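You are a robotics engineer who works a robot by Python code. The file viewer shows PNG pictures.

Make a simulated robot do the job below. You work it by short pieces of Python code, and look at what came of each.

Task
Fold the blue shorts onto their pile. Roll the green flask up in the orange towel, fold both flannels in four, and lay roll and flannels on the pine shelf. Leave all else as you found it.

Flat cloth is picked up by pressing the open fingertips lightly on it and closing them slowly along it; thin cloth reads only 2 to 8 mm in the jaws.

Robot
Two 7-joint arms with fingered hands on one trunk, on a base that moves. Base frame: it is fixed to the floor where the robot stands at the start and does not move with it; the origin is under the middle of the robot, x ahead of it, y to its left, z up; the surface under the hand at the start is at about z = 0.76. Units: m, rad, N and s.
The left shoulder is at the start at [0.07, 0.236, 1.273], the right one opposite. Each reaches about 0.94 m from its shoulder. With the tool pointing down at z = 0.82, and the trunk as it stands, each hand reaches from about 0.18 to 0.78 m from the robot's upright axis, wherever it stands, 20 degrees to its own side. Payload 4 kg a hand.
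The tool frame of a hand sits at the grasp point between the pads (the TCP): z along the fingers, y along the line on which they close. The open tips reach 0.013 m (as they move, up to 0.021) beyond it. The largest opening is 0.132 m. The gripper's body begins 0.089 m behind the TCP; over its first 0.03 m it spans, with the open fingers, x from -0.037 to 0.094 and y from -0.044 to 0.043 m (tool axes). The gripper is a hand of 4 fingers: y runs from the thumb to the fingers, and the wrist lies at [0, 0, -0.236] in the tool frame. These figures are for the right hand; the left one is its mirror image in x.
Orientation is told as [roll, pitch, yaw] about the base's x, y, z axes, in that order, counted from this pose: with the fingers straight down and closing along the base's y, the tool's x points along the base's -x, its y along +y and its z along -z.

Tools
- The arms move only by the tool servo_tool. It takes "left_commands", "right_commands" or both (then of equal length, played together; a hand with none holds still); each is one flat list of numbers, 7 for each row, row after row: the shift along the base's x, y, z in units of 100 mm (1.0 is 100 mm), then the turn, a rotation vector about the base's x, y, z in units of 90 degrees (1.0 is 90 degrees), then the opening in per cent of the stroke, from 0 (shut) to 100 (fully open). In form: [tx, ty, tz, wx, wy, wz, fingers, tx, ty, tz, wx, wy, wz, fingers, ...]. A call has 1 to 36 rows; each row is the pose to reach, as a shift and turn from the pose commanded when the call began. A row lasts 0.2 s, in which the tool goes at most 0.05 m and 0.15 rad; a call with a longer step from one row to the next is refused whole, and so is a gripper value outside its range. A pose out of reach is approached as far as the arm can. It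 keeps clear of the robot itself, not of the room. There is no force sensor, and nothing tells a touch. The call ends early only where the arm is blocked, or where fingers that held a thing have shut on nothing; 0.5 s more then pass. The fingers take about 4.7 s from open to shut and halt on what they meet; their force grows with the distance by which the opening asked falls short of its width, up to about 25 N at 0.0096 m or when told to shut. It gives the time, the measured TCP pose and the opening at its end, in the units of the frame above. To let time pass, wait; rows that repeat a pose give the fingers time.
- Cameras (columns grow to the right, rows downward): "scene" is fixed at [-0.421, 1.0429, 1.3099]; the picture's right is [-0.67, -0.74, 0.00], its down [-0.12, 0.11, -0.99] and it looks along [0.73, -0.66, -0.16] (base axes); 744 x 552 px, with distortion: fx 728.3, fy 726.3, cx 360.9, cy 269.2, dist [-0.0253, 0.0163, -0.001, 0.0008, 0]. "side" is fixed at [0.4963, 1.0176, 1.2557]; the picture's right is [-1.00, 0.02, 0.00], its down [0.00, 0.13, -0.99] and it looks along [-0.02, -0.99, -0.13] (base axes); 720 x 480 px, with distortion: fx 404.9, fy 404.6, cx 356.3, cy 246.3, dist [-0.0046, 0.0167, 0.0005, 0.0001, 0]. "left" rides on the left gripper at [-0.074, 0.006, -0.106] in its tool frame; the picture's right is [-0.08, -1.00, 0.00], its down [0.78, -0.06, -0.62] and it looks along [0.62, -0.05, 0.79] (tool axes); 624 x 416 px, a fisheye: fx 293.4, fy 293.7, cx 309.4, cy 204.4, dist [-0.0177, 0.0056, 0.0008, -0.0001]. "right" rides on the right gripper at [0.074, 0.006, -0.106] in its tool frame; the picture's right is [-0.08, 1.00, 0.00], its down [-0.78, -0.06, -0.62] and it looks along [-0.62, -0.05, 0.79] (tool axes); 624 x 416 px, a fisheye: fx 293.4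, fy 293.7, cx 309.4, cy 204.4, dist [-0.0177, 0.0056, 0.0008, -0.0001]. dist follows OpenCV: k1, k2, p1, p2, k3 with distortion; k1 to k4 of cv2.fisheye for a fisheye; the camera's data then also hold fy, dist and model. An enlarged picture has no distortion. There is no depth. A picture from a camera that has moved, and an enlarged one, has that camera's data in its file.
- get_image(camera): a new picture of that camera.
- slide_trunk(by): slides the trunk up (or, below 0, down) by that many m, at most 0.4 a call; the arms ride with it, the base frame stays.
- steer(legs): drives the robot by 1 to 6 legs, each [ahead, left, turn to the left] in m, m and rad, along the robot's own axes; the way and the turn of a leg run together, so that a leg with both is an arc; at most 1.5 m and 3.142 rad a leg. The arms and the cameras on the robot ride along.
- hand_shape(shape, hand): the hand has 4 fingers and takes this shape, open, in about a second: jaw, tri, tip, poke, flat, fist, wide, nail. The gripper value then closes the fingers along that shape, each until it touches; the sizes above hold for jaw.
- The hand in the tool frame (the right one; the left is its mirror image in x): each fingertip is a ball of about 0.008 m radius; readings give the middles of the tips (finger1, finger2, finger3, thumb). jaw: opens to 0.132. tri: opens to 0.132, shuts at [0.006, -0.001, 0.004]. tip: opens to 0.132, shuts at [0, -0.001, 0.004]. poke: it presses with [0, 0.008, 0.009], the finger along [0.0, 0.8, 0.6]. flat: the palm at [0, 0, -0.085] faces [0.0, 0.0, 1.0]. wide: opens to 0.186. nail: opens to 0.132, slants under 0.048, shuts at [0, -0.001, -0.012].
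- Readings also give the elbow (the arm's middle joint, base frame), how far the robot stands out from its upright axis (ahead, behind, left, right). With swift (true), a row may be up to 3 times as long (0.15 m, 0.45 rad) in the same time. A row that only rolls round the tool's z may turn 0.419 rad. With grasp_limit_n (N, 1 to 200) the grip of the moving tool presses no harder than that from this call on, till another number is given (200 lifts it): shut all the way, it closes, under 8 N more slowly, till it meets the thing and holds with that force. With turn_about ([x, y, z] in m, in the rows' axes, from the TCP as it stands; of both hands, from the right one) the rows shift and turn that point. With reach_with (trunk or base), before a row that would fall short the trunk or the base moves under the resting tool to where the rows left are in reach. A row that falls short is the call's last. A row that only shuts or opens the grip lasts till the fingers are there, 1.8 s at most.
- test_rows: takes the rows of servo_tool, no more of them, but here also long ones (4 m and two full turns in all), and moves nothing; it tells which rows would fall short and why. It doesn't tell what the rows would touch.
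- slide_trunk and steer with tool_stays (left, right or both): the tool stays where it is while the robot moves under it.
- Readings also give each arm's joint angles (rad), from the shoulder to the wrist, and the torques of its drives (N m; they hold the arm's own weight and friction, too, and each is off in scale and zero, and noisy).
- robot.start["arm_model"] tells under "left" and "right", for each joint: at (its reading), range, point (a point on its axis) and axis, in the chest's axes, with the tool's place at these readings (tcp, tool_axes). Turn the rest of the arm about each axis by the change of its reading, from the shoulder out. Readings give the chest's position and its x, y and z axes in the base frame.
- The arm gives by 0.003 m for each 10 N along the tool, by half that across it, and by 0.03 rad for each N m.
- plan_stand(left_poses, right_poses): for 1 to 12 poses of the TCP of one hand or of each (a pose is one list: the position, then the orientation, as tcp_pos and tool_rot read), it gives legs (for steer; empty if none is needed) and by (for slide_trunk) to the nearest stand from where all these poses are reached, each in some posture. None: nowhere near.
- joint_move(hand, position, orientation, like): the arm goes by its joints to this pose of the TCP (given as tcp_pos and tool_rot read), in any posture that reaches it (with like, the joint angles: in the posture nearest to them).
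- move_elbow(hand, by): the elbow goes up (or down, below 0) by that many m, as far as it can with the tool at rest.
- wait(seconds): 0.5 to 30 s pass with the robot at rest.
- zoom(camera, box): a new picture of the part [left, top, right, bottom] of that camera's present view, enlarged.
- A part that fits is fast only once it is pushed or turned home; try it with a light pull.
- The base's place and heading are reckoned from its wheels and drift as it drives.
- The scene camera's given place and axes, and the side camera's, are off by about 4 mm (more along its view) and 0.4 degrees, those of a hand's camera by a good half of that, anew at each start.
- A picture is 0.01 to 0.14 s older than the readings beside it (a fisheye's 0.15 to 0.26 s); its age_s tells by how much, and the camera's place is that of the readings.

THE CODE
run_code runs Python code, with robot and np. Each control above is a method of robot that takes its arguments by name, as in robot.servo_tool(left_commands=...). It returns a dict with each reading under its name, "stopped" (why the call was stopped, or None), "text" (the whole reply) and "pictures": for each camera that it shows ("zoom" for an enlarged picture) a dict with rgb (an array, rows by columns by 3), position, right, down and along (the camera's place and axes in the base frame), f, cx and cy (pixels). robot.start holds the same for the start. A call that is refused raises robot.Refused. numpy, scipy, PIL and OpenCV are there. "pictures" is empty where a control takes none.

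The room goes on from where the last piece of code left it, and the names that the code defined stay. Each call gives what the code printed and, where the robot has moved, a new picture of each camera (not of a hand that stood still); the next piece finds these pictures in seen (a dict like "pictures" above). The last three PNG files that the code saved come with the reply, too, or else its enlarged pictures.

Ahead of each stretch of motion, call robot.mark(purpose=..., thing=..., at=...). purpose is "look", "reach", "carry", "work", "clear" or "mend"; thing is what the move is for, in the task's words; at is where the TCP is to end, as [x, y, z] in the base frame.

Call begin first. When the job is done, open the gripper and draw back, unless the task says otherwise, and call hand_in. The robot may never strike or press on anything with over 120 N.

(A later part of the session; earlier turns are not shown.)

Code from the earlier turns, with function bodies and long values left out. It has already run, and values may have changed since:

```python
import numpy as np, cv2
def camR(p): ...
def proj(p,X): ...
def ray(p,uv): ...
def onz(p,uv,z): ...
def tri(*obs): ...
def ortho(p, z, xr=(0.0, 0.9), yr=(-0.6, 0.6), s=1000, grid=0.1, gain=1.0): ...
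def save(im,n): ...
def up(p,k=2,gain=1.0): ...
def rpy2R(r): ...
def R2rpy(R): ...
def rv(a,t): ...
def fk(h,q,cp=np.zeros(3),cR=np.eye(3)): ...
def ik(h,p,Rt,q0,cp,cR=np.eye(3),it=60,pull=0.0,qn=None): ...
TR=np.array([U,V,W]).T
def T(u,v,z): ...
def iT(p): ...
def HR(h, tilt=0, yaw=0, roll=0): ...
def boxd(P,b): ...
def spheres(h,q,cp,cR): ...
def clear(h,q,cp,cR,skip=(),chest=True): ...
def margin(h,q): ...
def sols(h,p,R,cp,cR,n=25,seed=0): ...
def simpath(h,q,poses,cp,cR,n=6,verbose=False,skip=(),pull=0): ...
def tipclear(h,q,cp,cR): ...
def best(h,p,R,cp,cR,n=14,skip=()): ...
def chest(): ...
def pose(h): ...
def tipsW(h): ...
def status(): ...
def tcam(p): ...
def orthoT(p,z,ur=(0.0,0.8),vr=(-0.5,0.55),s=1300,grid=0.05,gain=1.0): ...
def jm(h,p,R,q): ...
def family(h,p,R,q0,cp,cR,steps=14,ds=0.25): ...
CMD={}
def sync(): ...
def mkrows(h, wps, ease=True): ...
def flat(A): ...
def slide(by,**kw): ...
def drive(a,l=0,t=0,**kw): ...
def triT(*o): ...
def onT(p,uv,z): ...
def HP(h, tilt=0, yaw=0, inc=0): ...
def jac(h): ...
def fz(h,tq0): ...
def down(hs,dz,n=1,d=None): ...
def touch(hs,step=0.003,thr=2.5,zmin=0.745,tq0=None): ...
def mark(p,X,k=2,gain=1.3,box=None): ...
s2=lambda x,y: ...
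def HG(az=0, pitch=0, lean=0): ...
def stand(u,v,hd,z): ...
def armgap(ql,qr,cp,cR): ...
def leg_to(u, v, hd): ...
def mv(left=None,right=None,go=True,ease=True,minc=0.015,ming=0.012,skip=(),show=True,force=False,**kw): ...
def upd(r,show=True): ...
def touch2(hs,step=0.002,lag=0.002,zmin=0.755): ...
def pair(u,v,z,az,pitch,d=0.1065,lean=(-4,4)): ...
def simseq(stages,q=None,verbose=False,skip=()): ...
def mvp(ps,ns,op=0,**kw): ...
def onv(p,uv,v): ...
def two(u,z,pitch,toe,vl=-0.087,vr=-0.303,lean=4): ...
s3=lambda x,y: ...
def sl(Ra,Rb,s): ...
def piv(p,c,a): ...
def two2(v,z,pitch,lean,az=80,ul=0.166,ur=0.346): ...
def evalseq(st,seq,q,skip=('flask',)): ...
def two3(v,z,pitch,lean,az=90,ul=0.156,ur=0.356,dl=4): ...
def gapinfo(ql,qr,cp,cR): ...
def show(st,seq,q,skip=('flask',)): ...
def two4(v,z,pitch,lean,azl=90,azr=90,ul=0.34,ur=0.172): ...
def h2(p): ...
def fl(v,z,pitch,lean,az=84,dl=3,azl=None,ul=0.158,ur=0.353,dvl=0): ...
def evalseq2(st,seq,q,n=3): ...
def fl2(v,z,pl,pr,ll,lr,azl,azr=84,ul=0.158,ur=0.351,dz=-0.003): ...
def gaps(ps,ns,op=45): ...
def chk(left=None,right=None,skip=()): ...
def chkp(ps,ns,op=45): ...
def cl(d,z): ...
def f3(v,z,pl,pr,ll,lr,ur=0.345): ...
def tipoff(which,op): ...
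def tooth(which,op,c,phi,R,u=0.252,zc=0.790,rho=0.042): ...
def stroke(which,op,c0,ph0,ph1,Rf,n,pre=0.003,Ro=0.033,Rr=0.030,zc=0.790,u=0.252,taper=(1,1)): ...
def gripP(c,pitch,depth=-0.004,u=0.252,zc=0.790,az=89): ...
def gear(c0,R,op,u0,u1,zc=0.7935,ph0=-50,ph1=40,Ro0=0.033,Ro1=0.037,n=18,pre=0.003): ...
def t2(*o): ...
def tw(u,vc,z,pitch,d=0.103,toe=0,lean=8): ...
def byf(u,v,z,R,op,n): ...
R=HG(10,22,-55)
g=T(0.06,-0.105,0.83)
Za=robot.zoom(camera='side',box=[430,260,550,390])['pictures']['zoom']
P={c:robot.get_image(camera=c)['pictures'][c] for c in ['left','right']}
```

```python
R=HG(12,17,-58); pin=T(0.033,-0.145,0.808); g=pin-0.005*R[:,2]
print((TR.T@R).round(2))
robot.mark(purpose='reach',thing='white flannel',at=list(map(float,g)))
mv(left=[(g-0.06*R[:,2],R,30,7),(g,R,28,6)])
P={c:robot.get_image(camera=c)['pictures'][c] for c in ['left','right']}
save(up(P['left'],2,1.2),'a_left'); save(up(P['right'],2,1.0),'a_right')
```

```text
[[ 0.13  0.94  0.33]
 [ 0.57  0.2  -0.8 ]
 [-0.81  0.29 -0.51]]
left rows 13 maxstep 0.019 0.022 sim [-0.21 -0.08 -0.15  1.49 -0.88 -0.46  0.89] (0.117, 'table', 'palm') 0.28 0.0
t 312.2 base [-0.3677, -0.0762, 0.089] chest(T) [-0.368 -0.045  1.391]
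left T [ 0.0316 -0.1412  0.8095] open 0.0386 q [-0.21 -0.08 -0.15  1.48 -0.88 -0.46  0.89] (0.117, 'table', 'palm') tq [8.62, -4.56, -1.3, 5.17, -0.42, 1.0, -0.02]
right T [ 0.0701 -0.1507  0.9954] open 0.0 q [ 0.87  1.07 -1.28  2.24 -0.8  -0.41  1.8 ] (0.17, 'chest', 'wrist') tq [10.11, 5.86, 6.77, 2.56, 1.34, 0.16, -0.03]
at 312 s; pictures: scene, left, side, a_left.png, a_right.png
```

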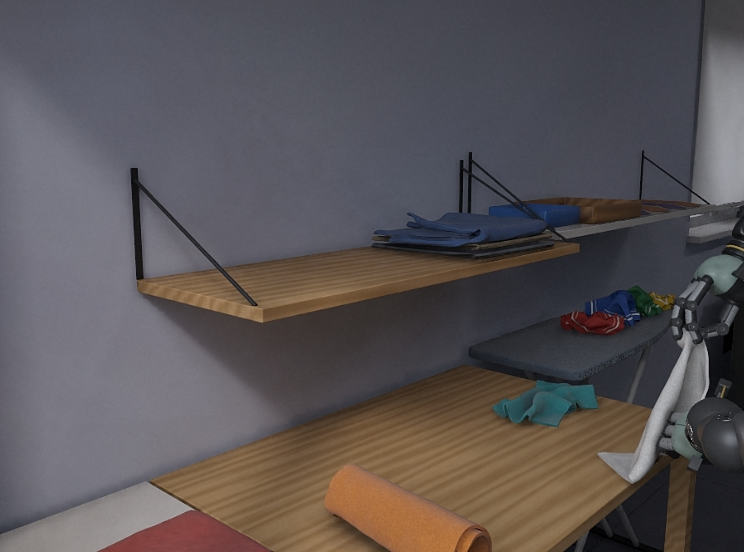

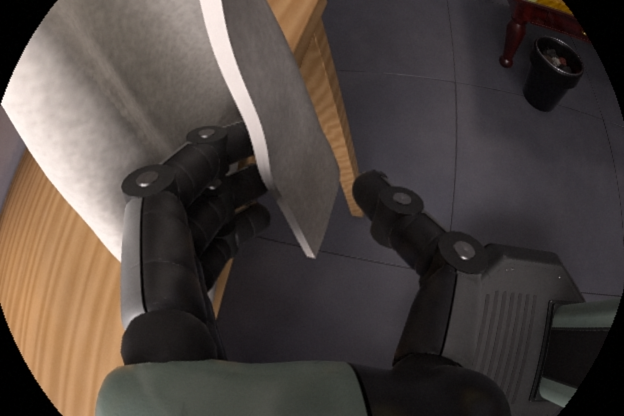

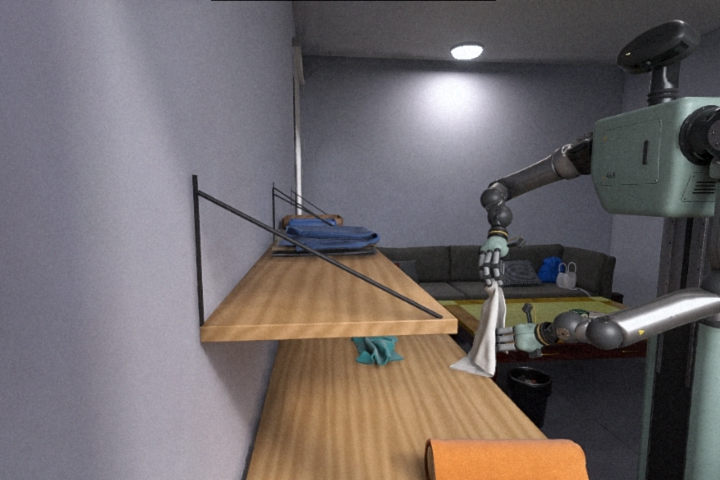

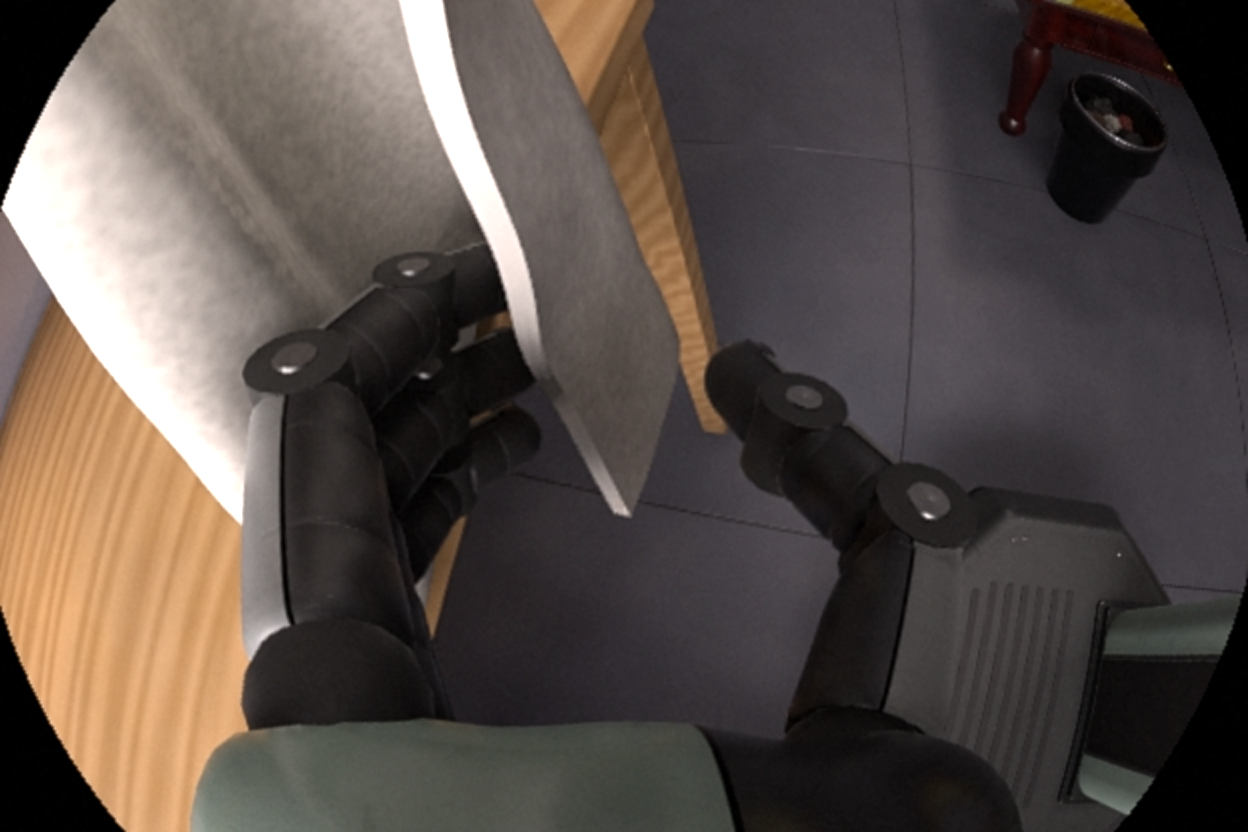

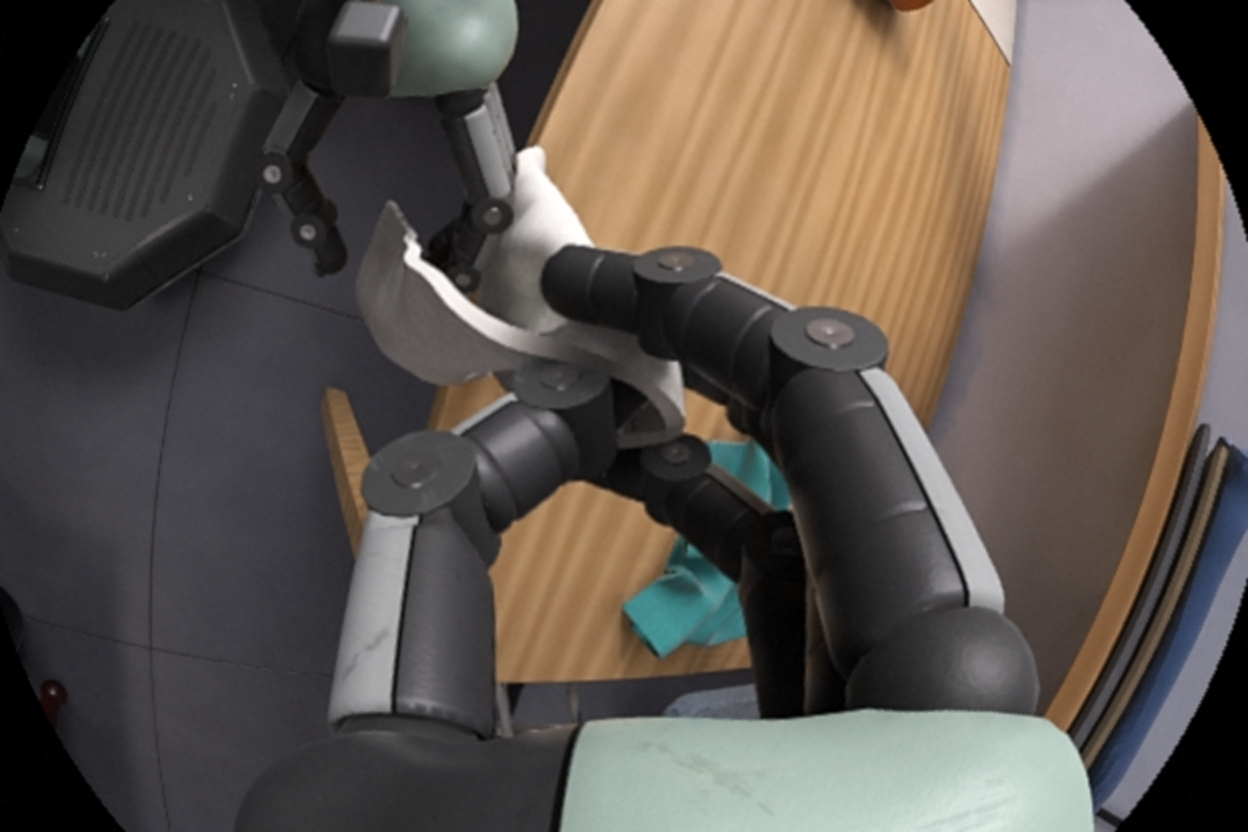

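```python
robot.mark(purpose='work',thing='white flannel',at=list(map(float,T(0.065,0.078,1.0))))
p0,R0_=CMD['left']
mv(left=[(p0+T(0,-0.002,0.002)-T(0,0,0),R0_,8,5),(None,None,0,3),(None,None,0,2)])
tp=tipsW('left'); print('tipdist',np.linalg.norm(tp[1]-tp[3]).round(4))
Lw=[];Rw=[]
for k,(a,n) in enumerate([(25,5),(50,4),(72,4),(90,5)]):
    s=a/90
    pr_=np.array([0.07-0.005*s,-0.15+0.035*s,0.995+0.005*s]); r_=0.187+0.006*s
    pl_=pr_+np.array([-0.037*(1-s),r_*np.sin(np.radians(a)),-r_*np.cos(np.radians(a))])
    Lw.append((T(*pl_),HG(12*(1-s),17+13*s,-58+50*s),0,n)); Rw.append((T(*pr_),HG(28*(1-s),32-2*s,18-10*s),0,n))
print(chk(left=Lw,right=Rw))
mv(left=Lw,right=Rw,go=False)
save(up(robot.get_image(camera='left')['pictures']['left'],2,1.2),'a_left')
```

```text
left rows 10 maxstep 0.001 0.000 sim [-0.21 -0.08 -0.15  1.49 -0.88 -0.46  0.89] (0.117, 'table', 'palm') 0.32 0.0
t 316.4 base [-0.3677, -0.0762, 0.089] chest(T) [-0.368 -0.045  1.391]
left T [ 0.0319 -0.1425  0.8117] open 0.0024 q [-0.21 -0.08 -0.15  1.49 -0.88 -0.47  0.89] (0.118, 'table', 'palm') tq [7.79, -4.98, -1.45, 5.25, -0.36, 0.87, -0.01]
right T [ 0.0701 -0.1507  0.9953] open 0.0 q [ 0.87  1.07 -1.28  2.24 -0.8  -0.41  1.8 ] (0.17, 'chest', 'wrist') tq [10.32, 5.8, 7.09, 2.57, 1.41, 0.18, -0.04]
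tipdist 0.0164
(['right hand would fall short: row 17, 18 (row 17: joint 5, 7 at its end (1 is at the shoulder); short by 0.004 '], (0.108, 'chest', 'fore'), 0.034)
left rows 18 maxstep 0.025 0.063 sim [ 1.    0.75 -1.37  2.33 -1.47 -0.94  2.93] (0.108, 'chest', 'fore') 0.0 0.0
right rows 18 maxstep 0.003 0.044 sim [ 1.05  0.62 -1.44  2.26 -1.47 -0.96  3.  ] (0.111, 'chest', 'wrist') 0.0 0.014
armgap 0.034
TEST ['right hand would fall short: row 17, 18 (row 17: joint 5, 7 at its end (1 is at the shoulder); short by 0.004 m and 0.052 rad; another posture of the arm reaches the last pose; with reach_with the robot looks for a place from which the rows are in reach)']
at 316 s; pictures: scene, left, side, a_left.png
```

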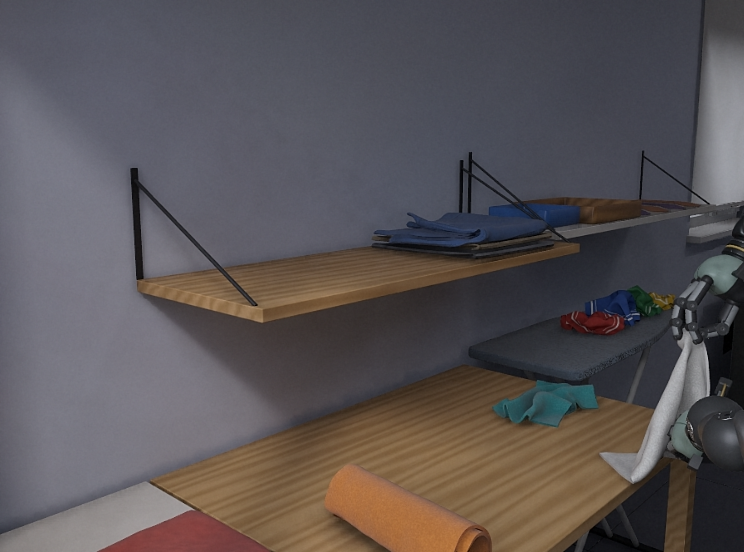

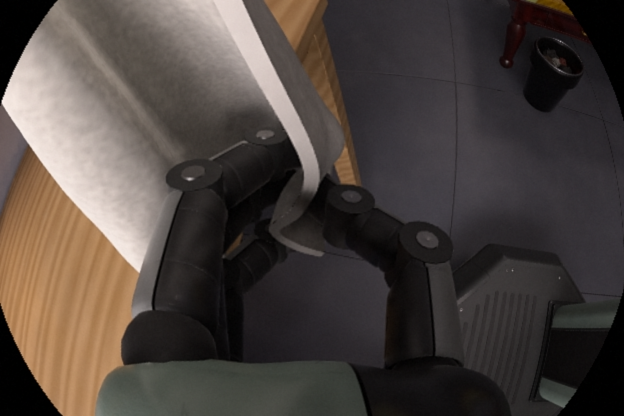

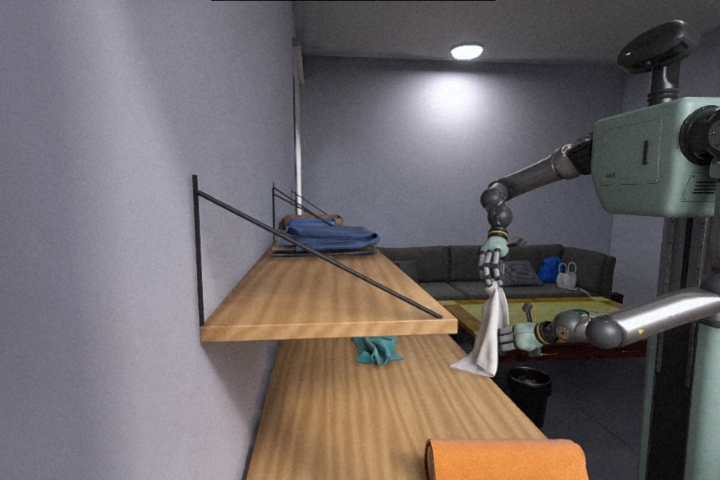

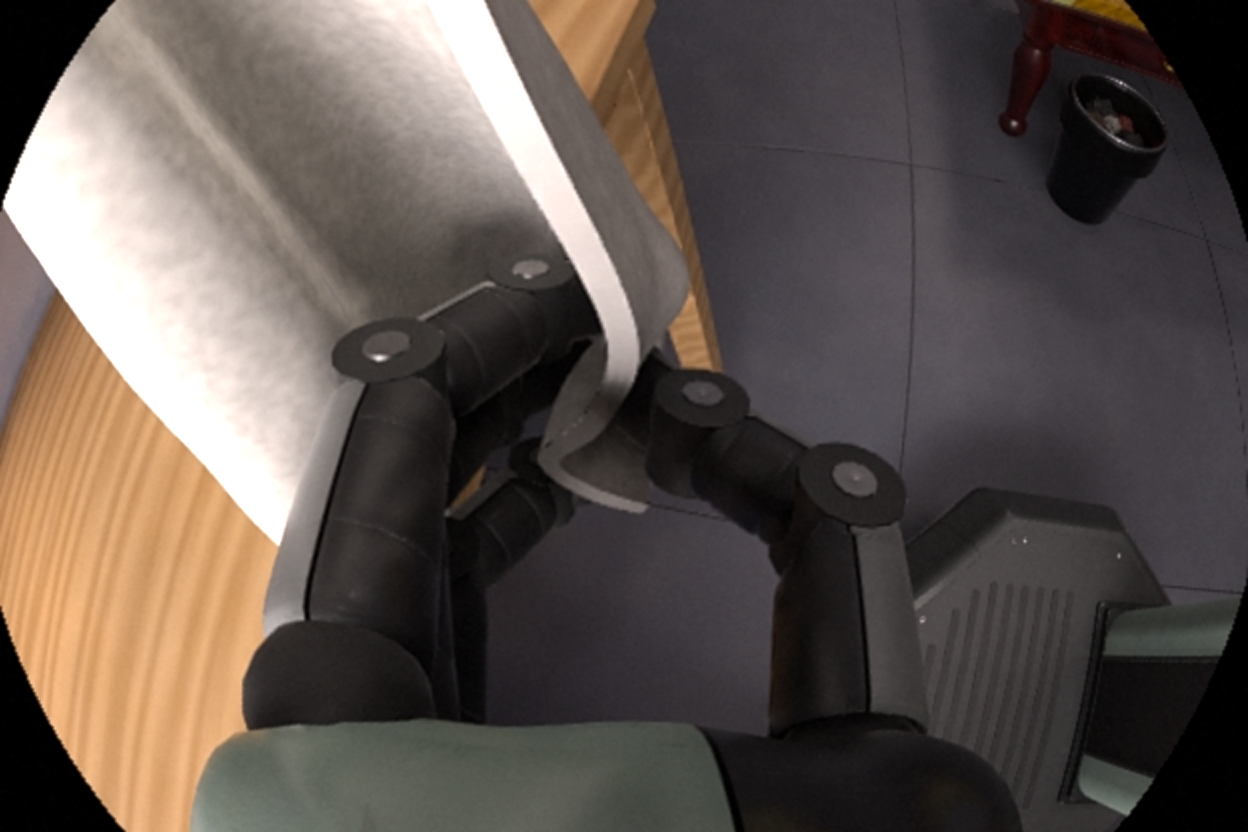

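```python
def spread(pf,zf,uf,vr=-0.125,ln=10,toe=0):
    Lw=[];Rw=[]
    for k,(a,n) in enumerate([(25,5),(50,4),(72,4),(90,5)]):
        s=a/90
        pr_=np.array([0.07+(uf-0.07)*s,-0.15+(vr+0.15)*s,0.995+(zf-0.995)*s]); r_=0.187+0.006*s
        pl_=pr_+np.array([-0.037*(1-s),r_*np.sin(np.radians(a)),-r_*np.cos(np.radians(a))])
        Lw.append((T(*pl_),HG(12*(1-s)-toe*s,17+(pf-17)*s,-58+(58-ln)*s),0,n)); Rw.append((T(*pr_),HG(28*(1-s)+toe*s,32+(pf-32)*s,18-(18-ln)*s),0,n))
    return Lw,Rw
for a in [(50,0.975,0.065),(60,0.975,0.065),(45,0.96,0.06,-0.125,16),(55,0.975,0.065,-0.125,16)]:
    Lw,Rw=spread(*a); print(a); mv(left=Lw,right=Rw,go=False)
```

```text
(50, 0.975, 0.065)
left rows 18 maxstep 0.023 0.072 sim [-0.55  0.04 -0.34  2.33  0.24 -0.88 -0.11] (0.061, 'chest', 'wrist') 0.18 0.0
right rows 18 maxstep 0.002 0.049 sim [ 0.46  0.67 -1.67  2.26  1.32 -1.08  0.28] (0.073, 'chest', 'wrist') 0.14 0.0
armgap 0.034
TEST ['every row is in reach']
(60, 0.975, 0.065)
left rows 18 maxstep 0.023 0.080 sim [-0.66 -0.04 -0.26  2.28  0.09 -0.58 -0.12] (0.073, 'chest', 'upper') 0.23 0.0
right rows 18 maxstep 0.002 0.056 sim [ 0.21  0.65 -1.5   2.21  1.27 -0.76  0.18] (0.08, 'chest', 'wrist') 0.17 0.0
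armgap 0.034
TEST ['every row is in reach']
(45, 0.96, 0.06, -0.125, 16)
left rows 18 maxstep 0.023 0.062 sim [-0.51  0.11 -0.17  2.31 -0.26 -0.96  0.36] (0.082, 'chest', 'wrist') 0.2 0.0
right rows 18 maxstep 0.003 0.041 sim [ 0.47  0.88 -1.53  2.29  0.56 -1.05  0.97] (0.086, 'chest', 'wrist') 0.2 0.0
TEST ['every row is in reach']
(55, 0.975, 0.065, -0.125, 16)
left rows 18 maxstep 0.023 0.070 sim [-0.61  0.03 -0.16  2.31 -0.17 -0.73  0.15] (0.083, 'chest', 'wrist') 0.2 0.0
right rows 18 maxstep 0.002 0.048 sim [ 0.28  0.8  -1.48  2.27  0.95 -0.85  0.5 ] (0.084, 'chest', 'wrist') 0.18 0.0
TEST ['every row is in reach']
at 316 s; pictures: scene, side
```

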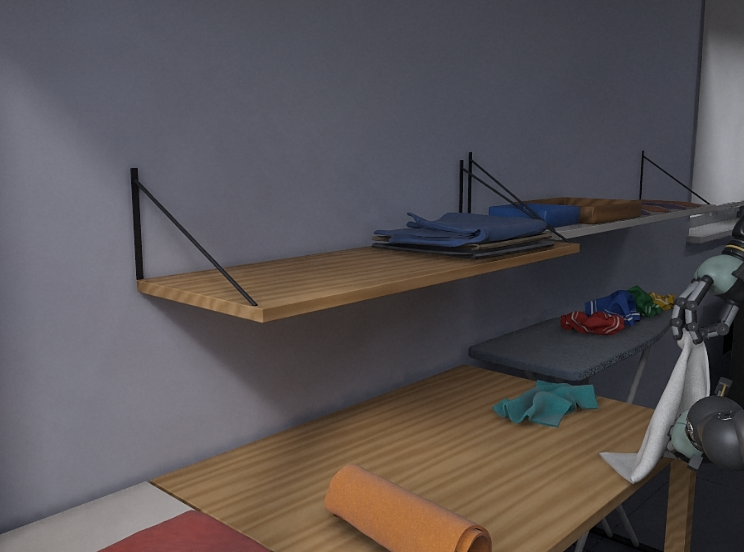

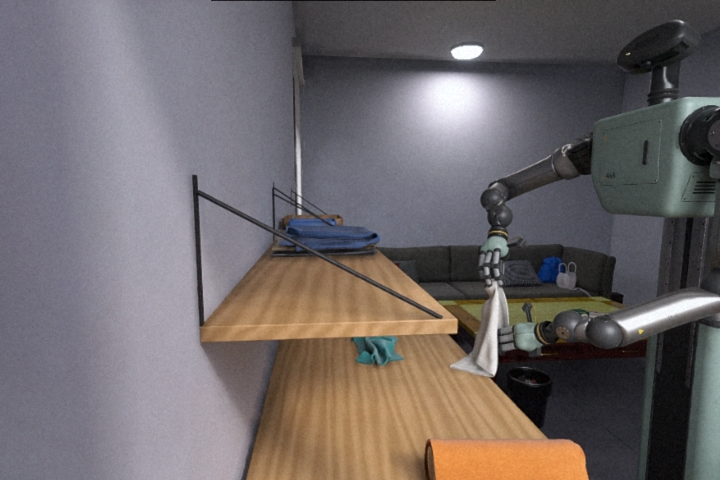

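```python
Lw,Rw=spread(45,0.965,0.06,-0.125,16)
robot.mark(purpose='work',thing='white flannel',at=list(map(float,Lw[-1][0])))
mv(left=Lw,right=Rw)
P={c:robot.get_image(camera=c)['pictures'][c] for c in ['left','right']}
Za=robot.zoom(camera='side',box=[430,260,590,420])['pictures']['zoom']
Zb=robot.zoom(camera='scene',box=[524,300,744,552])['pictures']['zoom']
save(up(Za,2,1.0),'a_side'); save(up(Zb,2,1.2),'a_scene')
for h in ['left','right']: tp=tipsW(h); print(h,'tipdist',np.linalg.norm(tp[1]-tp[3]).round(4))
```

```text
left rows 18 maxstep 0.023 0.062 sim [-0.51  0.11 -0.17  2.32 -0.27 -0.97  0.37] (0.079, 'chest', 'wrist') 0.19 0.0
right rows 18 maxstep 0.003 0.041 sim [ 0.48  0.88 -1.53  2.3   0.56 -1.07  0.97] (0.083, 'chest', 'wrist') 0.19 0.0
t 320.5 base [-0.3677, -0.0762, 0.089] chest(T) [-0.369 -0.044  1.39 ]
left T [0.0608 0.068  0.964 ] open 0.0 q [-0.51  0.1  -0.18  2.33 -0.26 -0.98  0.35] (0.077, 'chest', 'wrist') tq [2.75, -0.74, 0.07, 6.15, 0.53, 0.88, -0.03]
right T [ 0.0601 -0.1252  0.9652] open 0.0 q [ 0.47  0.89 -1.52  2.31  0.56 -1.06  0.96] (0.082, 'chest', 'wrist') tq [6.94, 6.24, 4.43, 4.32, 1.15, 0.13, -0.09]
left tipdist 0.0167
right tipdist 0.0162
at 321 s; pictures: scene, right, left, side, a_side.png, a_scene.png
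```

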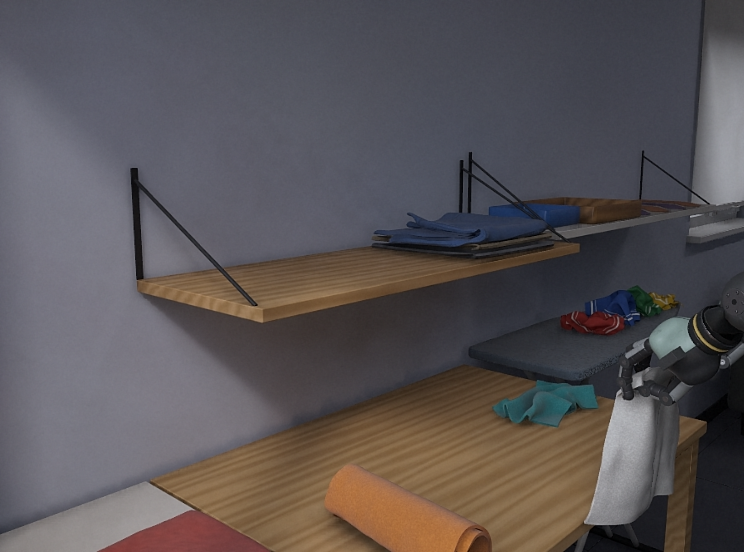

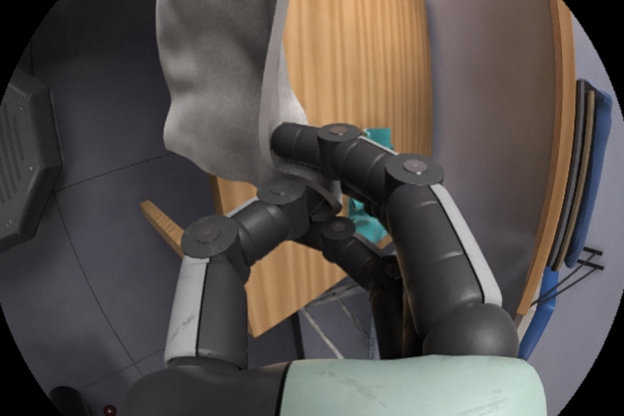

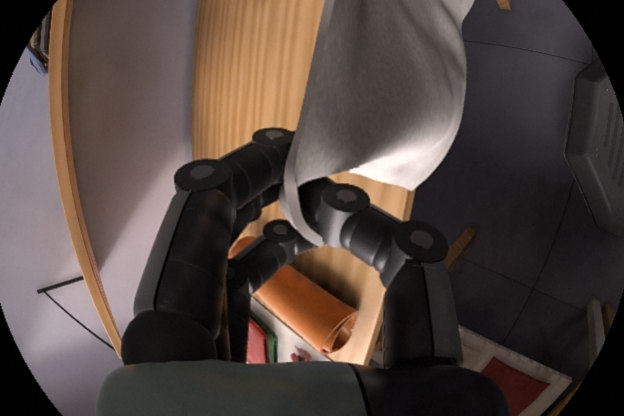

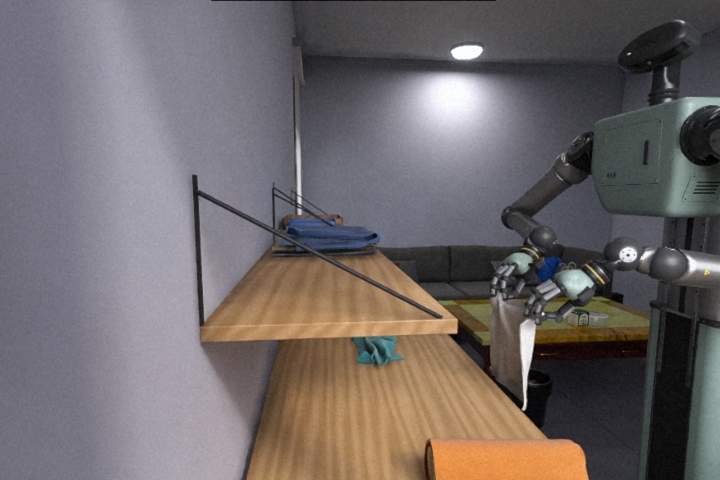

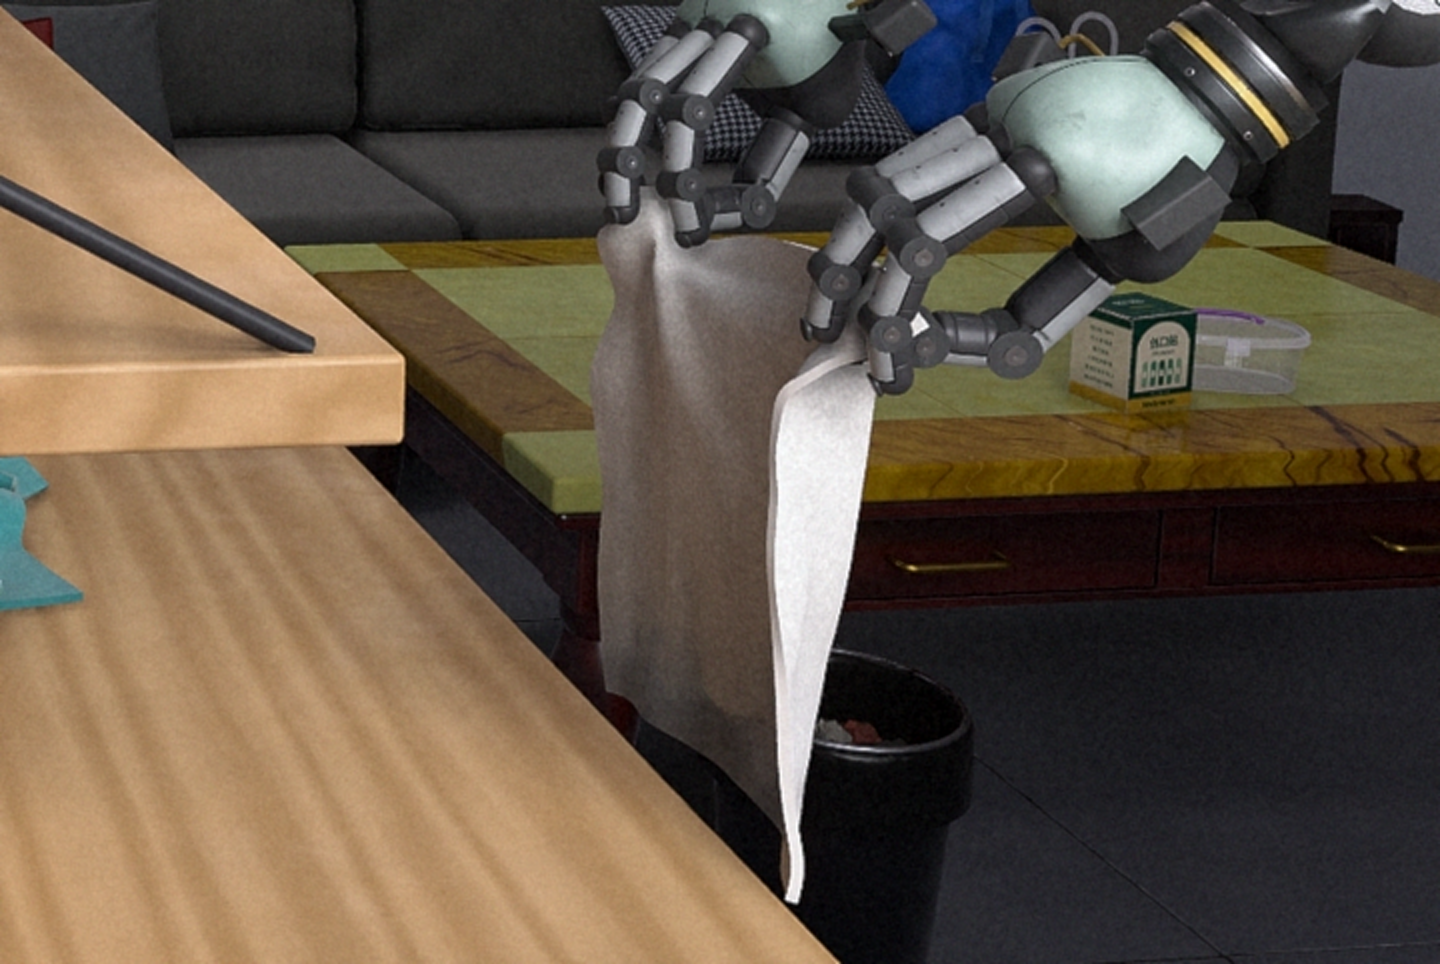

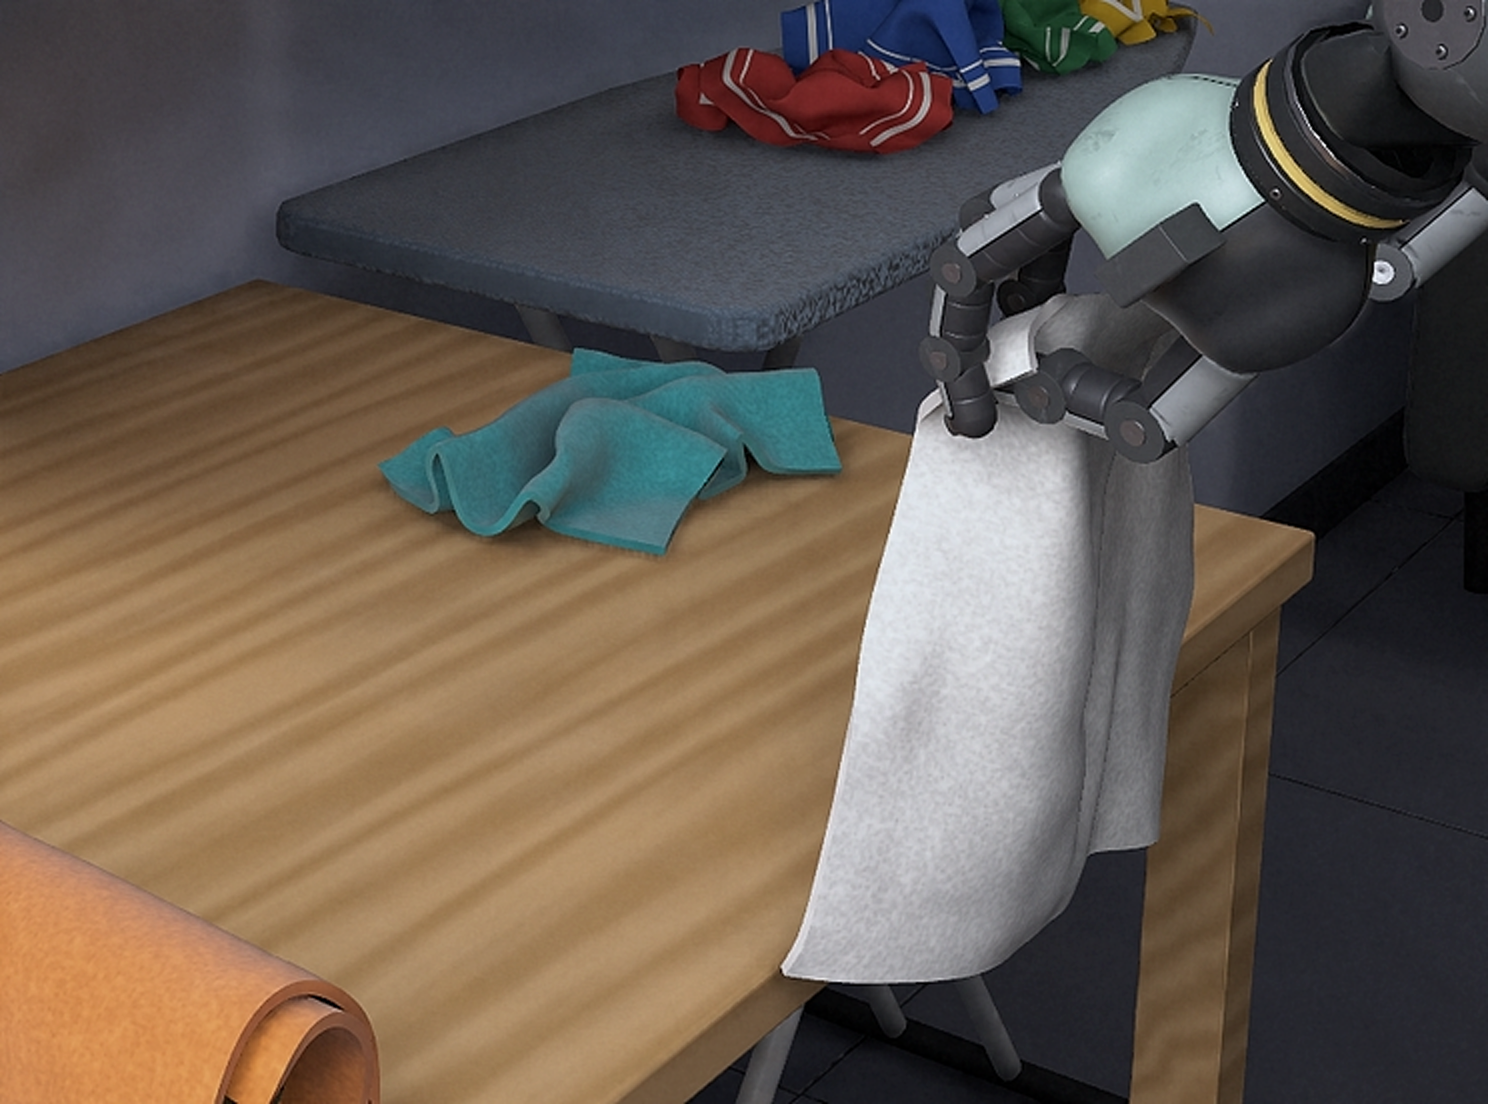

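```python
vc=-0.026
ps=[tw(0.048,-0.028,0.90,42,0.097,0,15),tw(0.07,vc,0.83,38,0.0975,0,14),tw(0.15,vc,0.80,32,0.098,0,12),tw(0.24,vc,0.797,24,0.098,0,12),tw(0.305,vc,0.81,18,0.098,0,12)]
robot.mark(purpose='work',thing='white flannel',at=list(map(float,ps[-1]['left'][0])))
mvp(ps,[5,4,5,5,5])
P={c:robot.get_image(camera=c)['pictures'][c] for c in ['left','right']}
Za=robot.zoom(camera='side',box=[370,300,530,420])['pictures']['zoom']
Zb=robot.zoom(camera='scene',box=[440,340,700,540])['pictures']['zoom']
save(up(Za,2,1.0),'a_side'); save(up(Zb,2,1.2),'a_scene')
```

```text
left rows 24 maxstep 0.021 0.030 sim [ 0.48 -0.08 -0.01  0.98 -0.32 -1.12  0.3 ] (0.08, 'chest', 'wrist') 0.2 0.0
right rows 24 maxstep 0.021 0.030 sim [ 0.84  0.23 -1.01  0.82 -0.82 -0.55  1.55] (0.085, 'chest', 'wrist') 0.22 0.0
armgap 0.045
t 326.4 base [-0.3677, -0.0762, 0.089] chest(T) [-0.365 -0.043  1.39 ]
left T [0.3055 0.0723 0.8092] open 0.0 q [ 0.46 -0.08 -0.02  1.01 -0.31 -1.13  0.31] (0.1, 'chest', 'upper') tq [26.93, -0.69, -0.39, 6.13, 0.19, 0.44, 0.03]
right T [ 0.3048 -0.1233  0.8099] open 0.0 q [ 0.82  0.25 -0.98  0.87 -0.83 -0.58  1.55] (0.116, 'table', 'palm') tq [17.96, 0.74, 4.76, 3.0, 0.75, -0.32, -0.07]
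at 326 s; pictures: scene, right, left, side, a_side.png, a_scene.png
```

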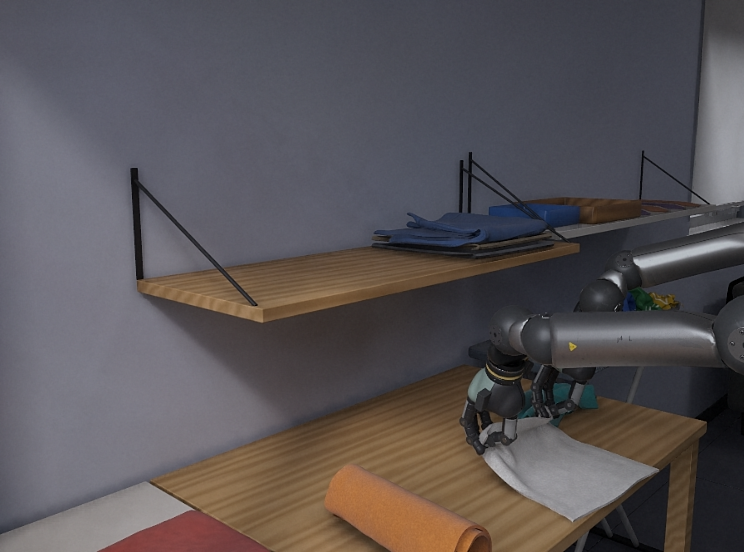

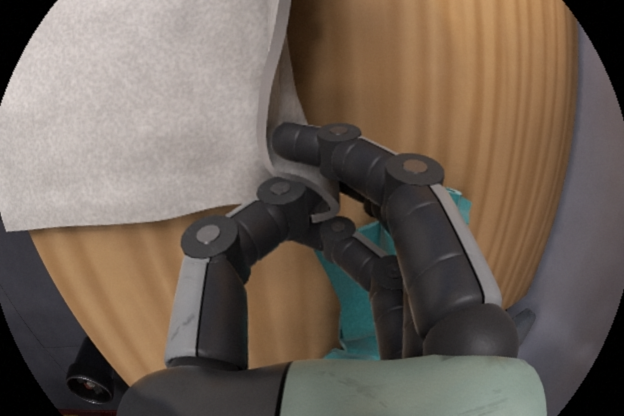

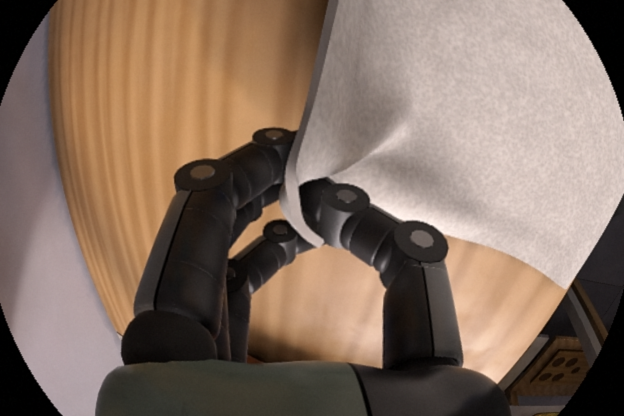

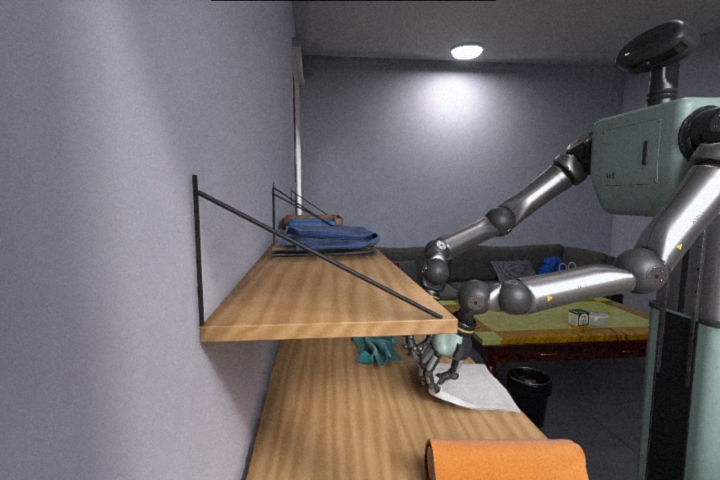

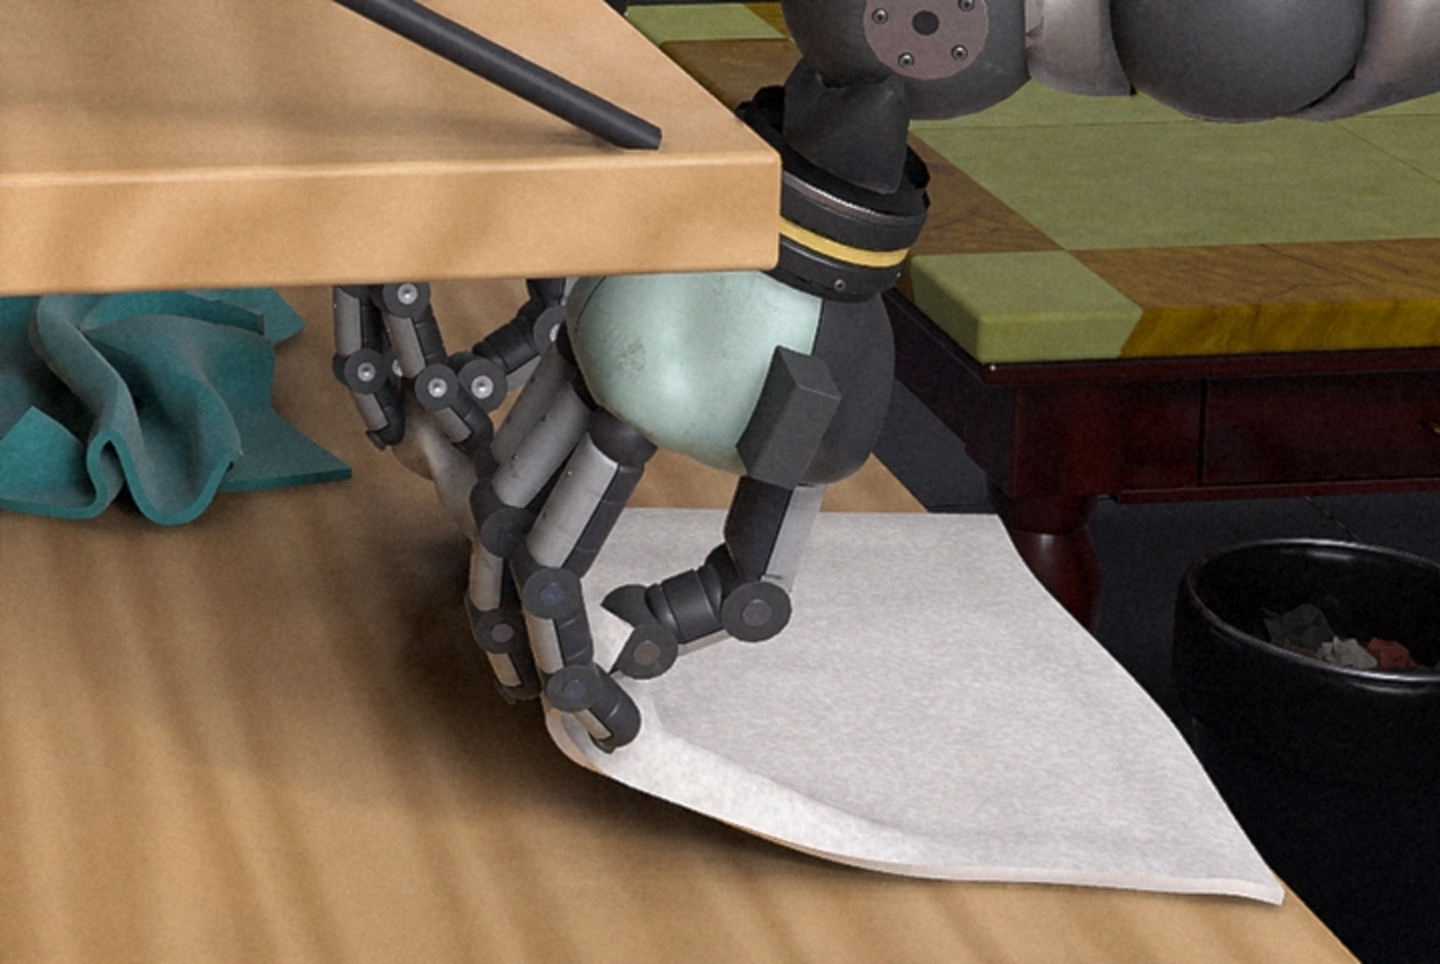

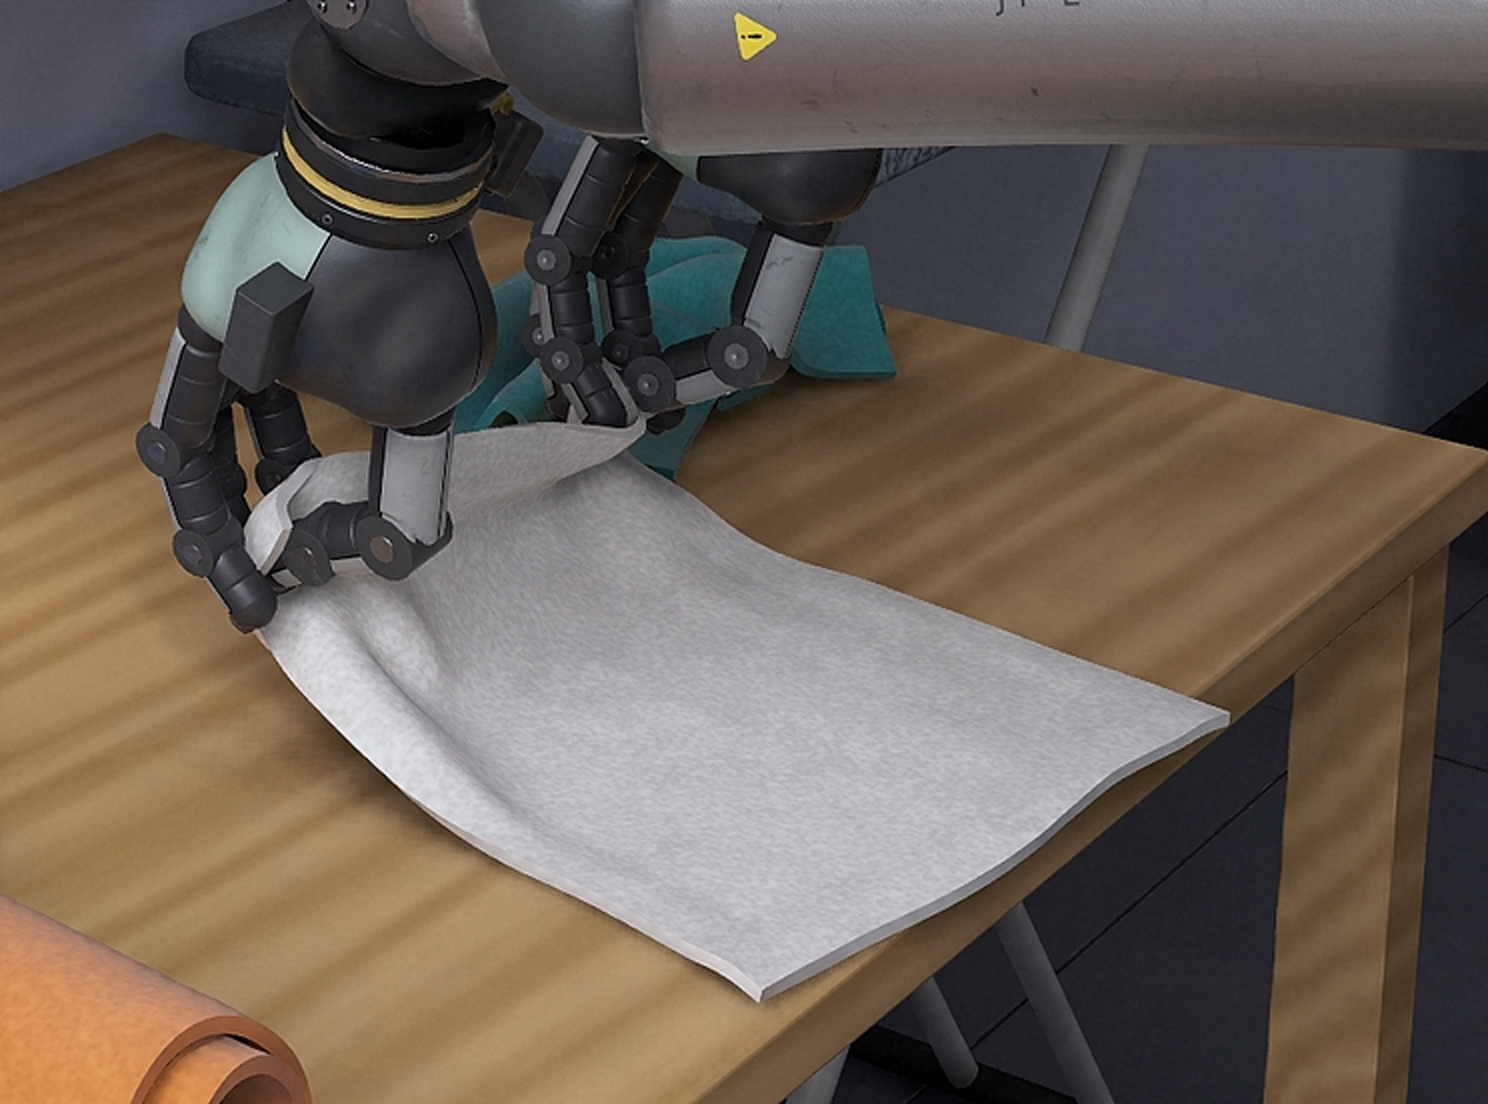

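```python
print('NL',t2((Zb,(762,990)),(Za,(1283,895))),onT(Zb,h2((762,990)),0.763),onT(P['left'],(566,289),0.758))
print('NR',t2((Zb,(1228,713)),(Za,(998,515))),onT(Zb,h2((1228,713)),0.763),onT(P['right'],(7,231),0.758))
print('mid',onT(Zb,h2((1040,835)),0.763),onT(Zb,h2((1120,775)),0.763),onT(Zb,h2((900,925)),0.763))
print('rim',onT(Zb,h2((1300,632)),0.759),onT(Zb,h2((700,1060)),0.759),onT(P['right'],(30,232),0.754),onT(P['left'],(555,310),0.754))
a=orthoT(P['left'],0.758,(0.05,0.4),(-0.22,0.18),2000,0.05,1.0); b=orthoT(P['right'],0.758,(0.05,0.4),(-0.22,0.18),2000,0.05,1.0)
save(np.hstack([np.array(a),np.array(b)]),'a_o')
```

```text
NL (array([0.116 , 0.1376, 0.7671]), [0.0053, 0.0053]) [0.1232 0.1196 0.763 ] [0.1093 0.1329 0.758 ]
NR (array([ 0.0901, -0.1201,  0.7681]), [0.0047, 0.0047]) [ 0.0975 -0.1428  0.763 ] [ 0.0909 -0.1285  0.758 ]
mid [ 0.106  -0.0211  0.763 ] [ 0.1047 -0.0763  0.763 ] [0.1119 0.0592 0.763 ]
rim [ 0.1071 -0.2309  0.759 ] [0.1212 0.1582 0.759 ] [ 0.1117 -0.1353  0.754 ] [0.1029 0.158  0.754 ]
at 326 s; pictures: a_o.png
```

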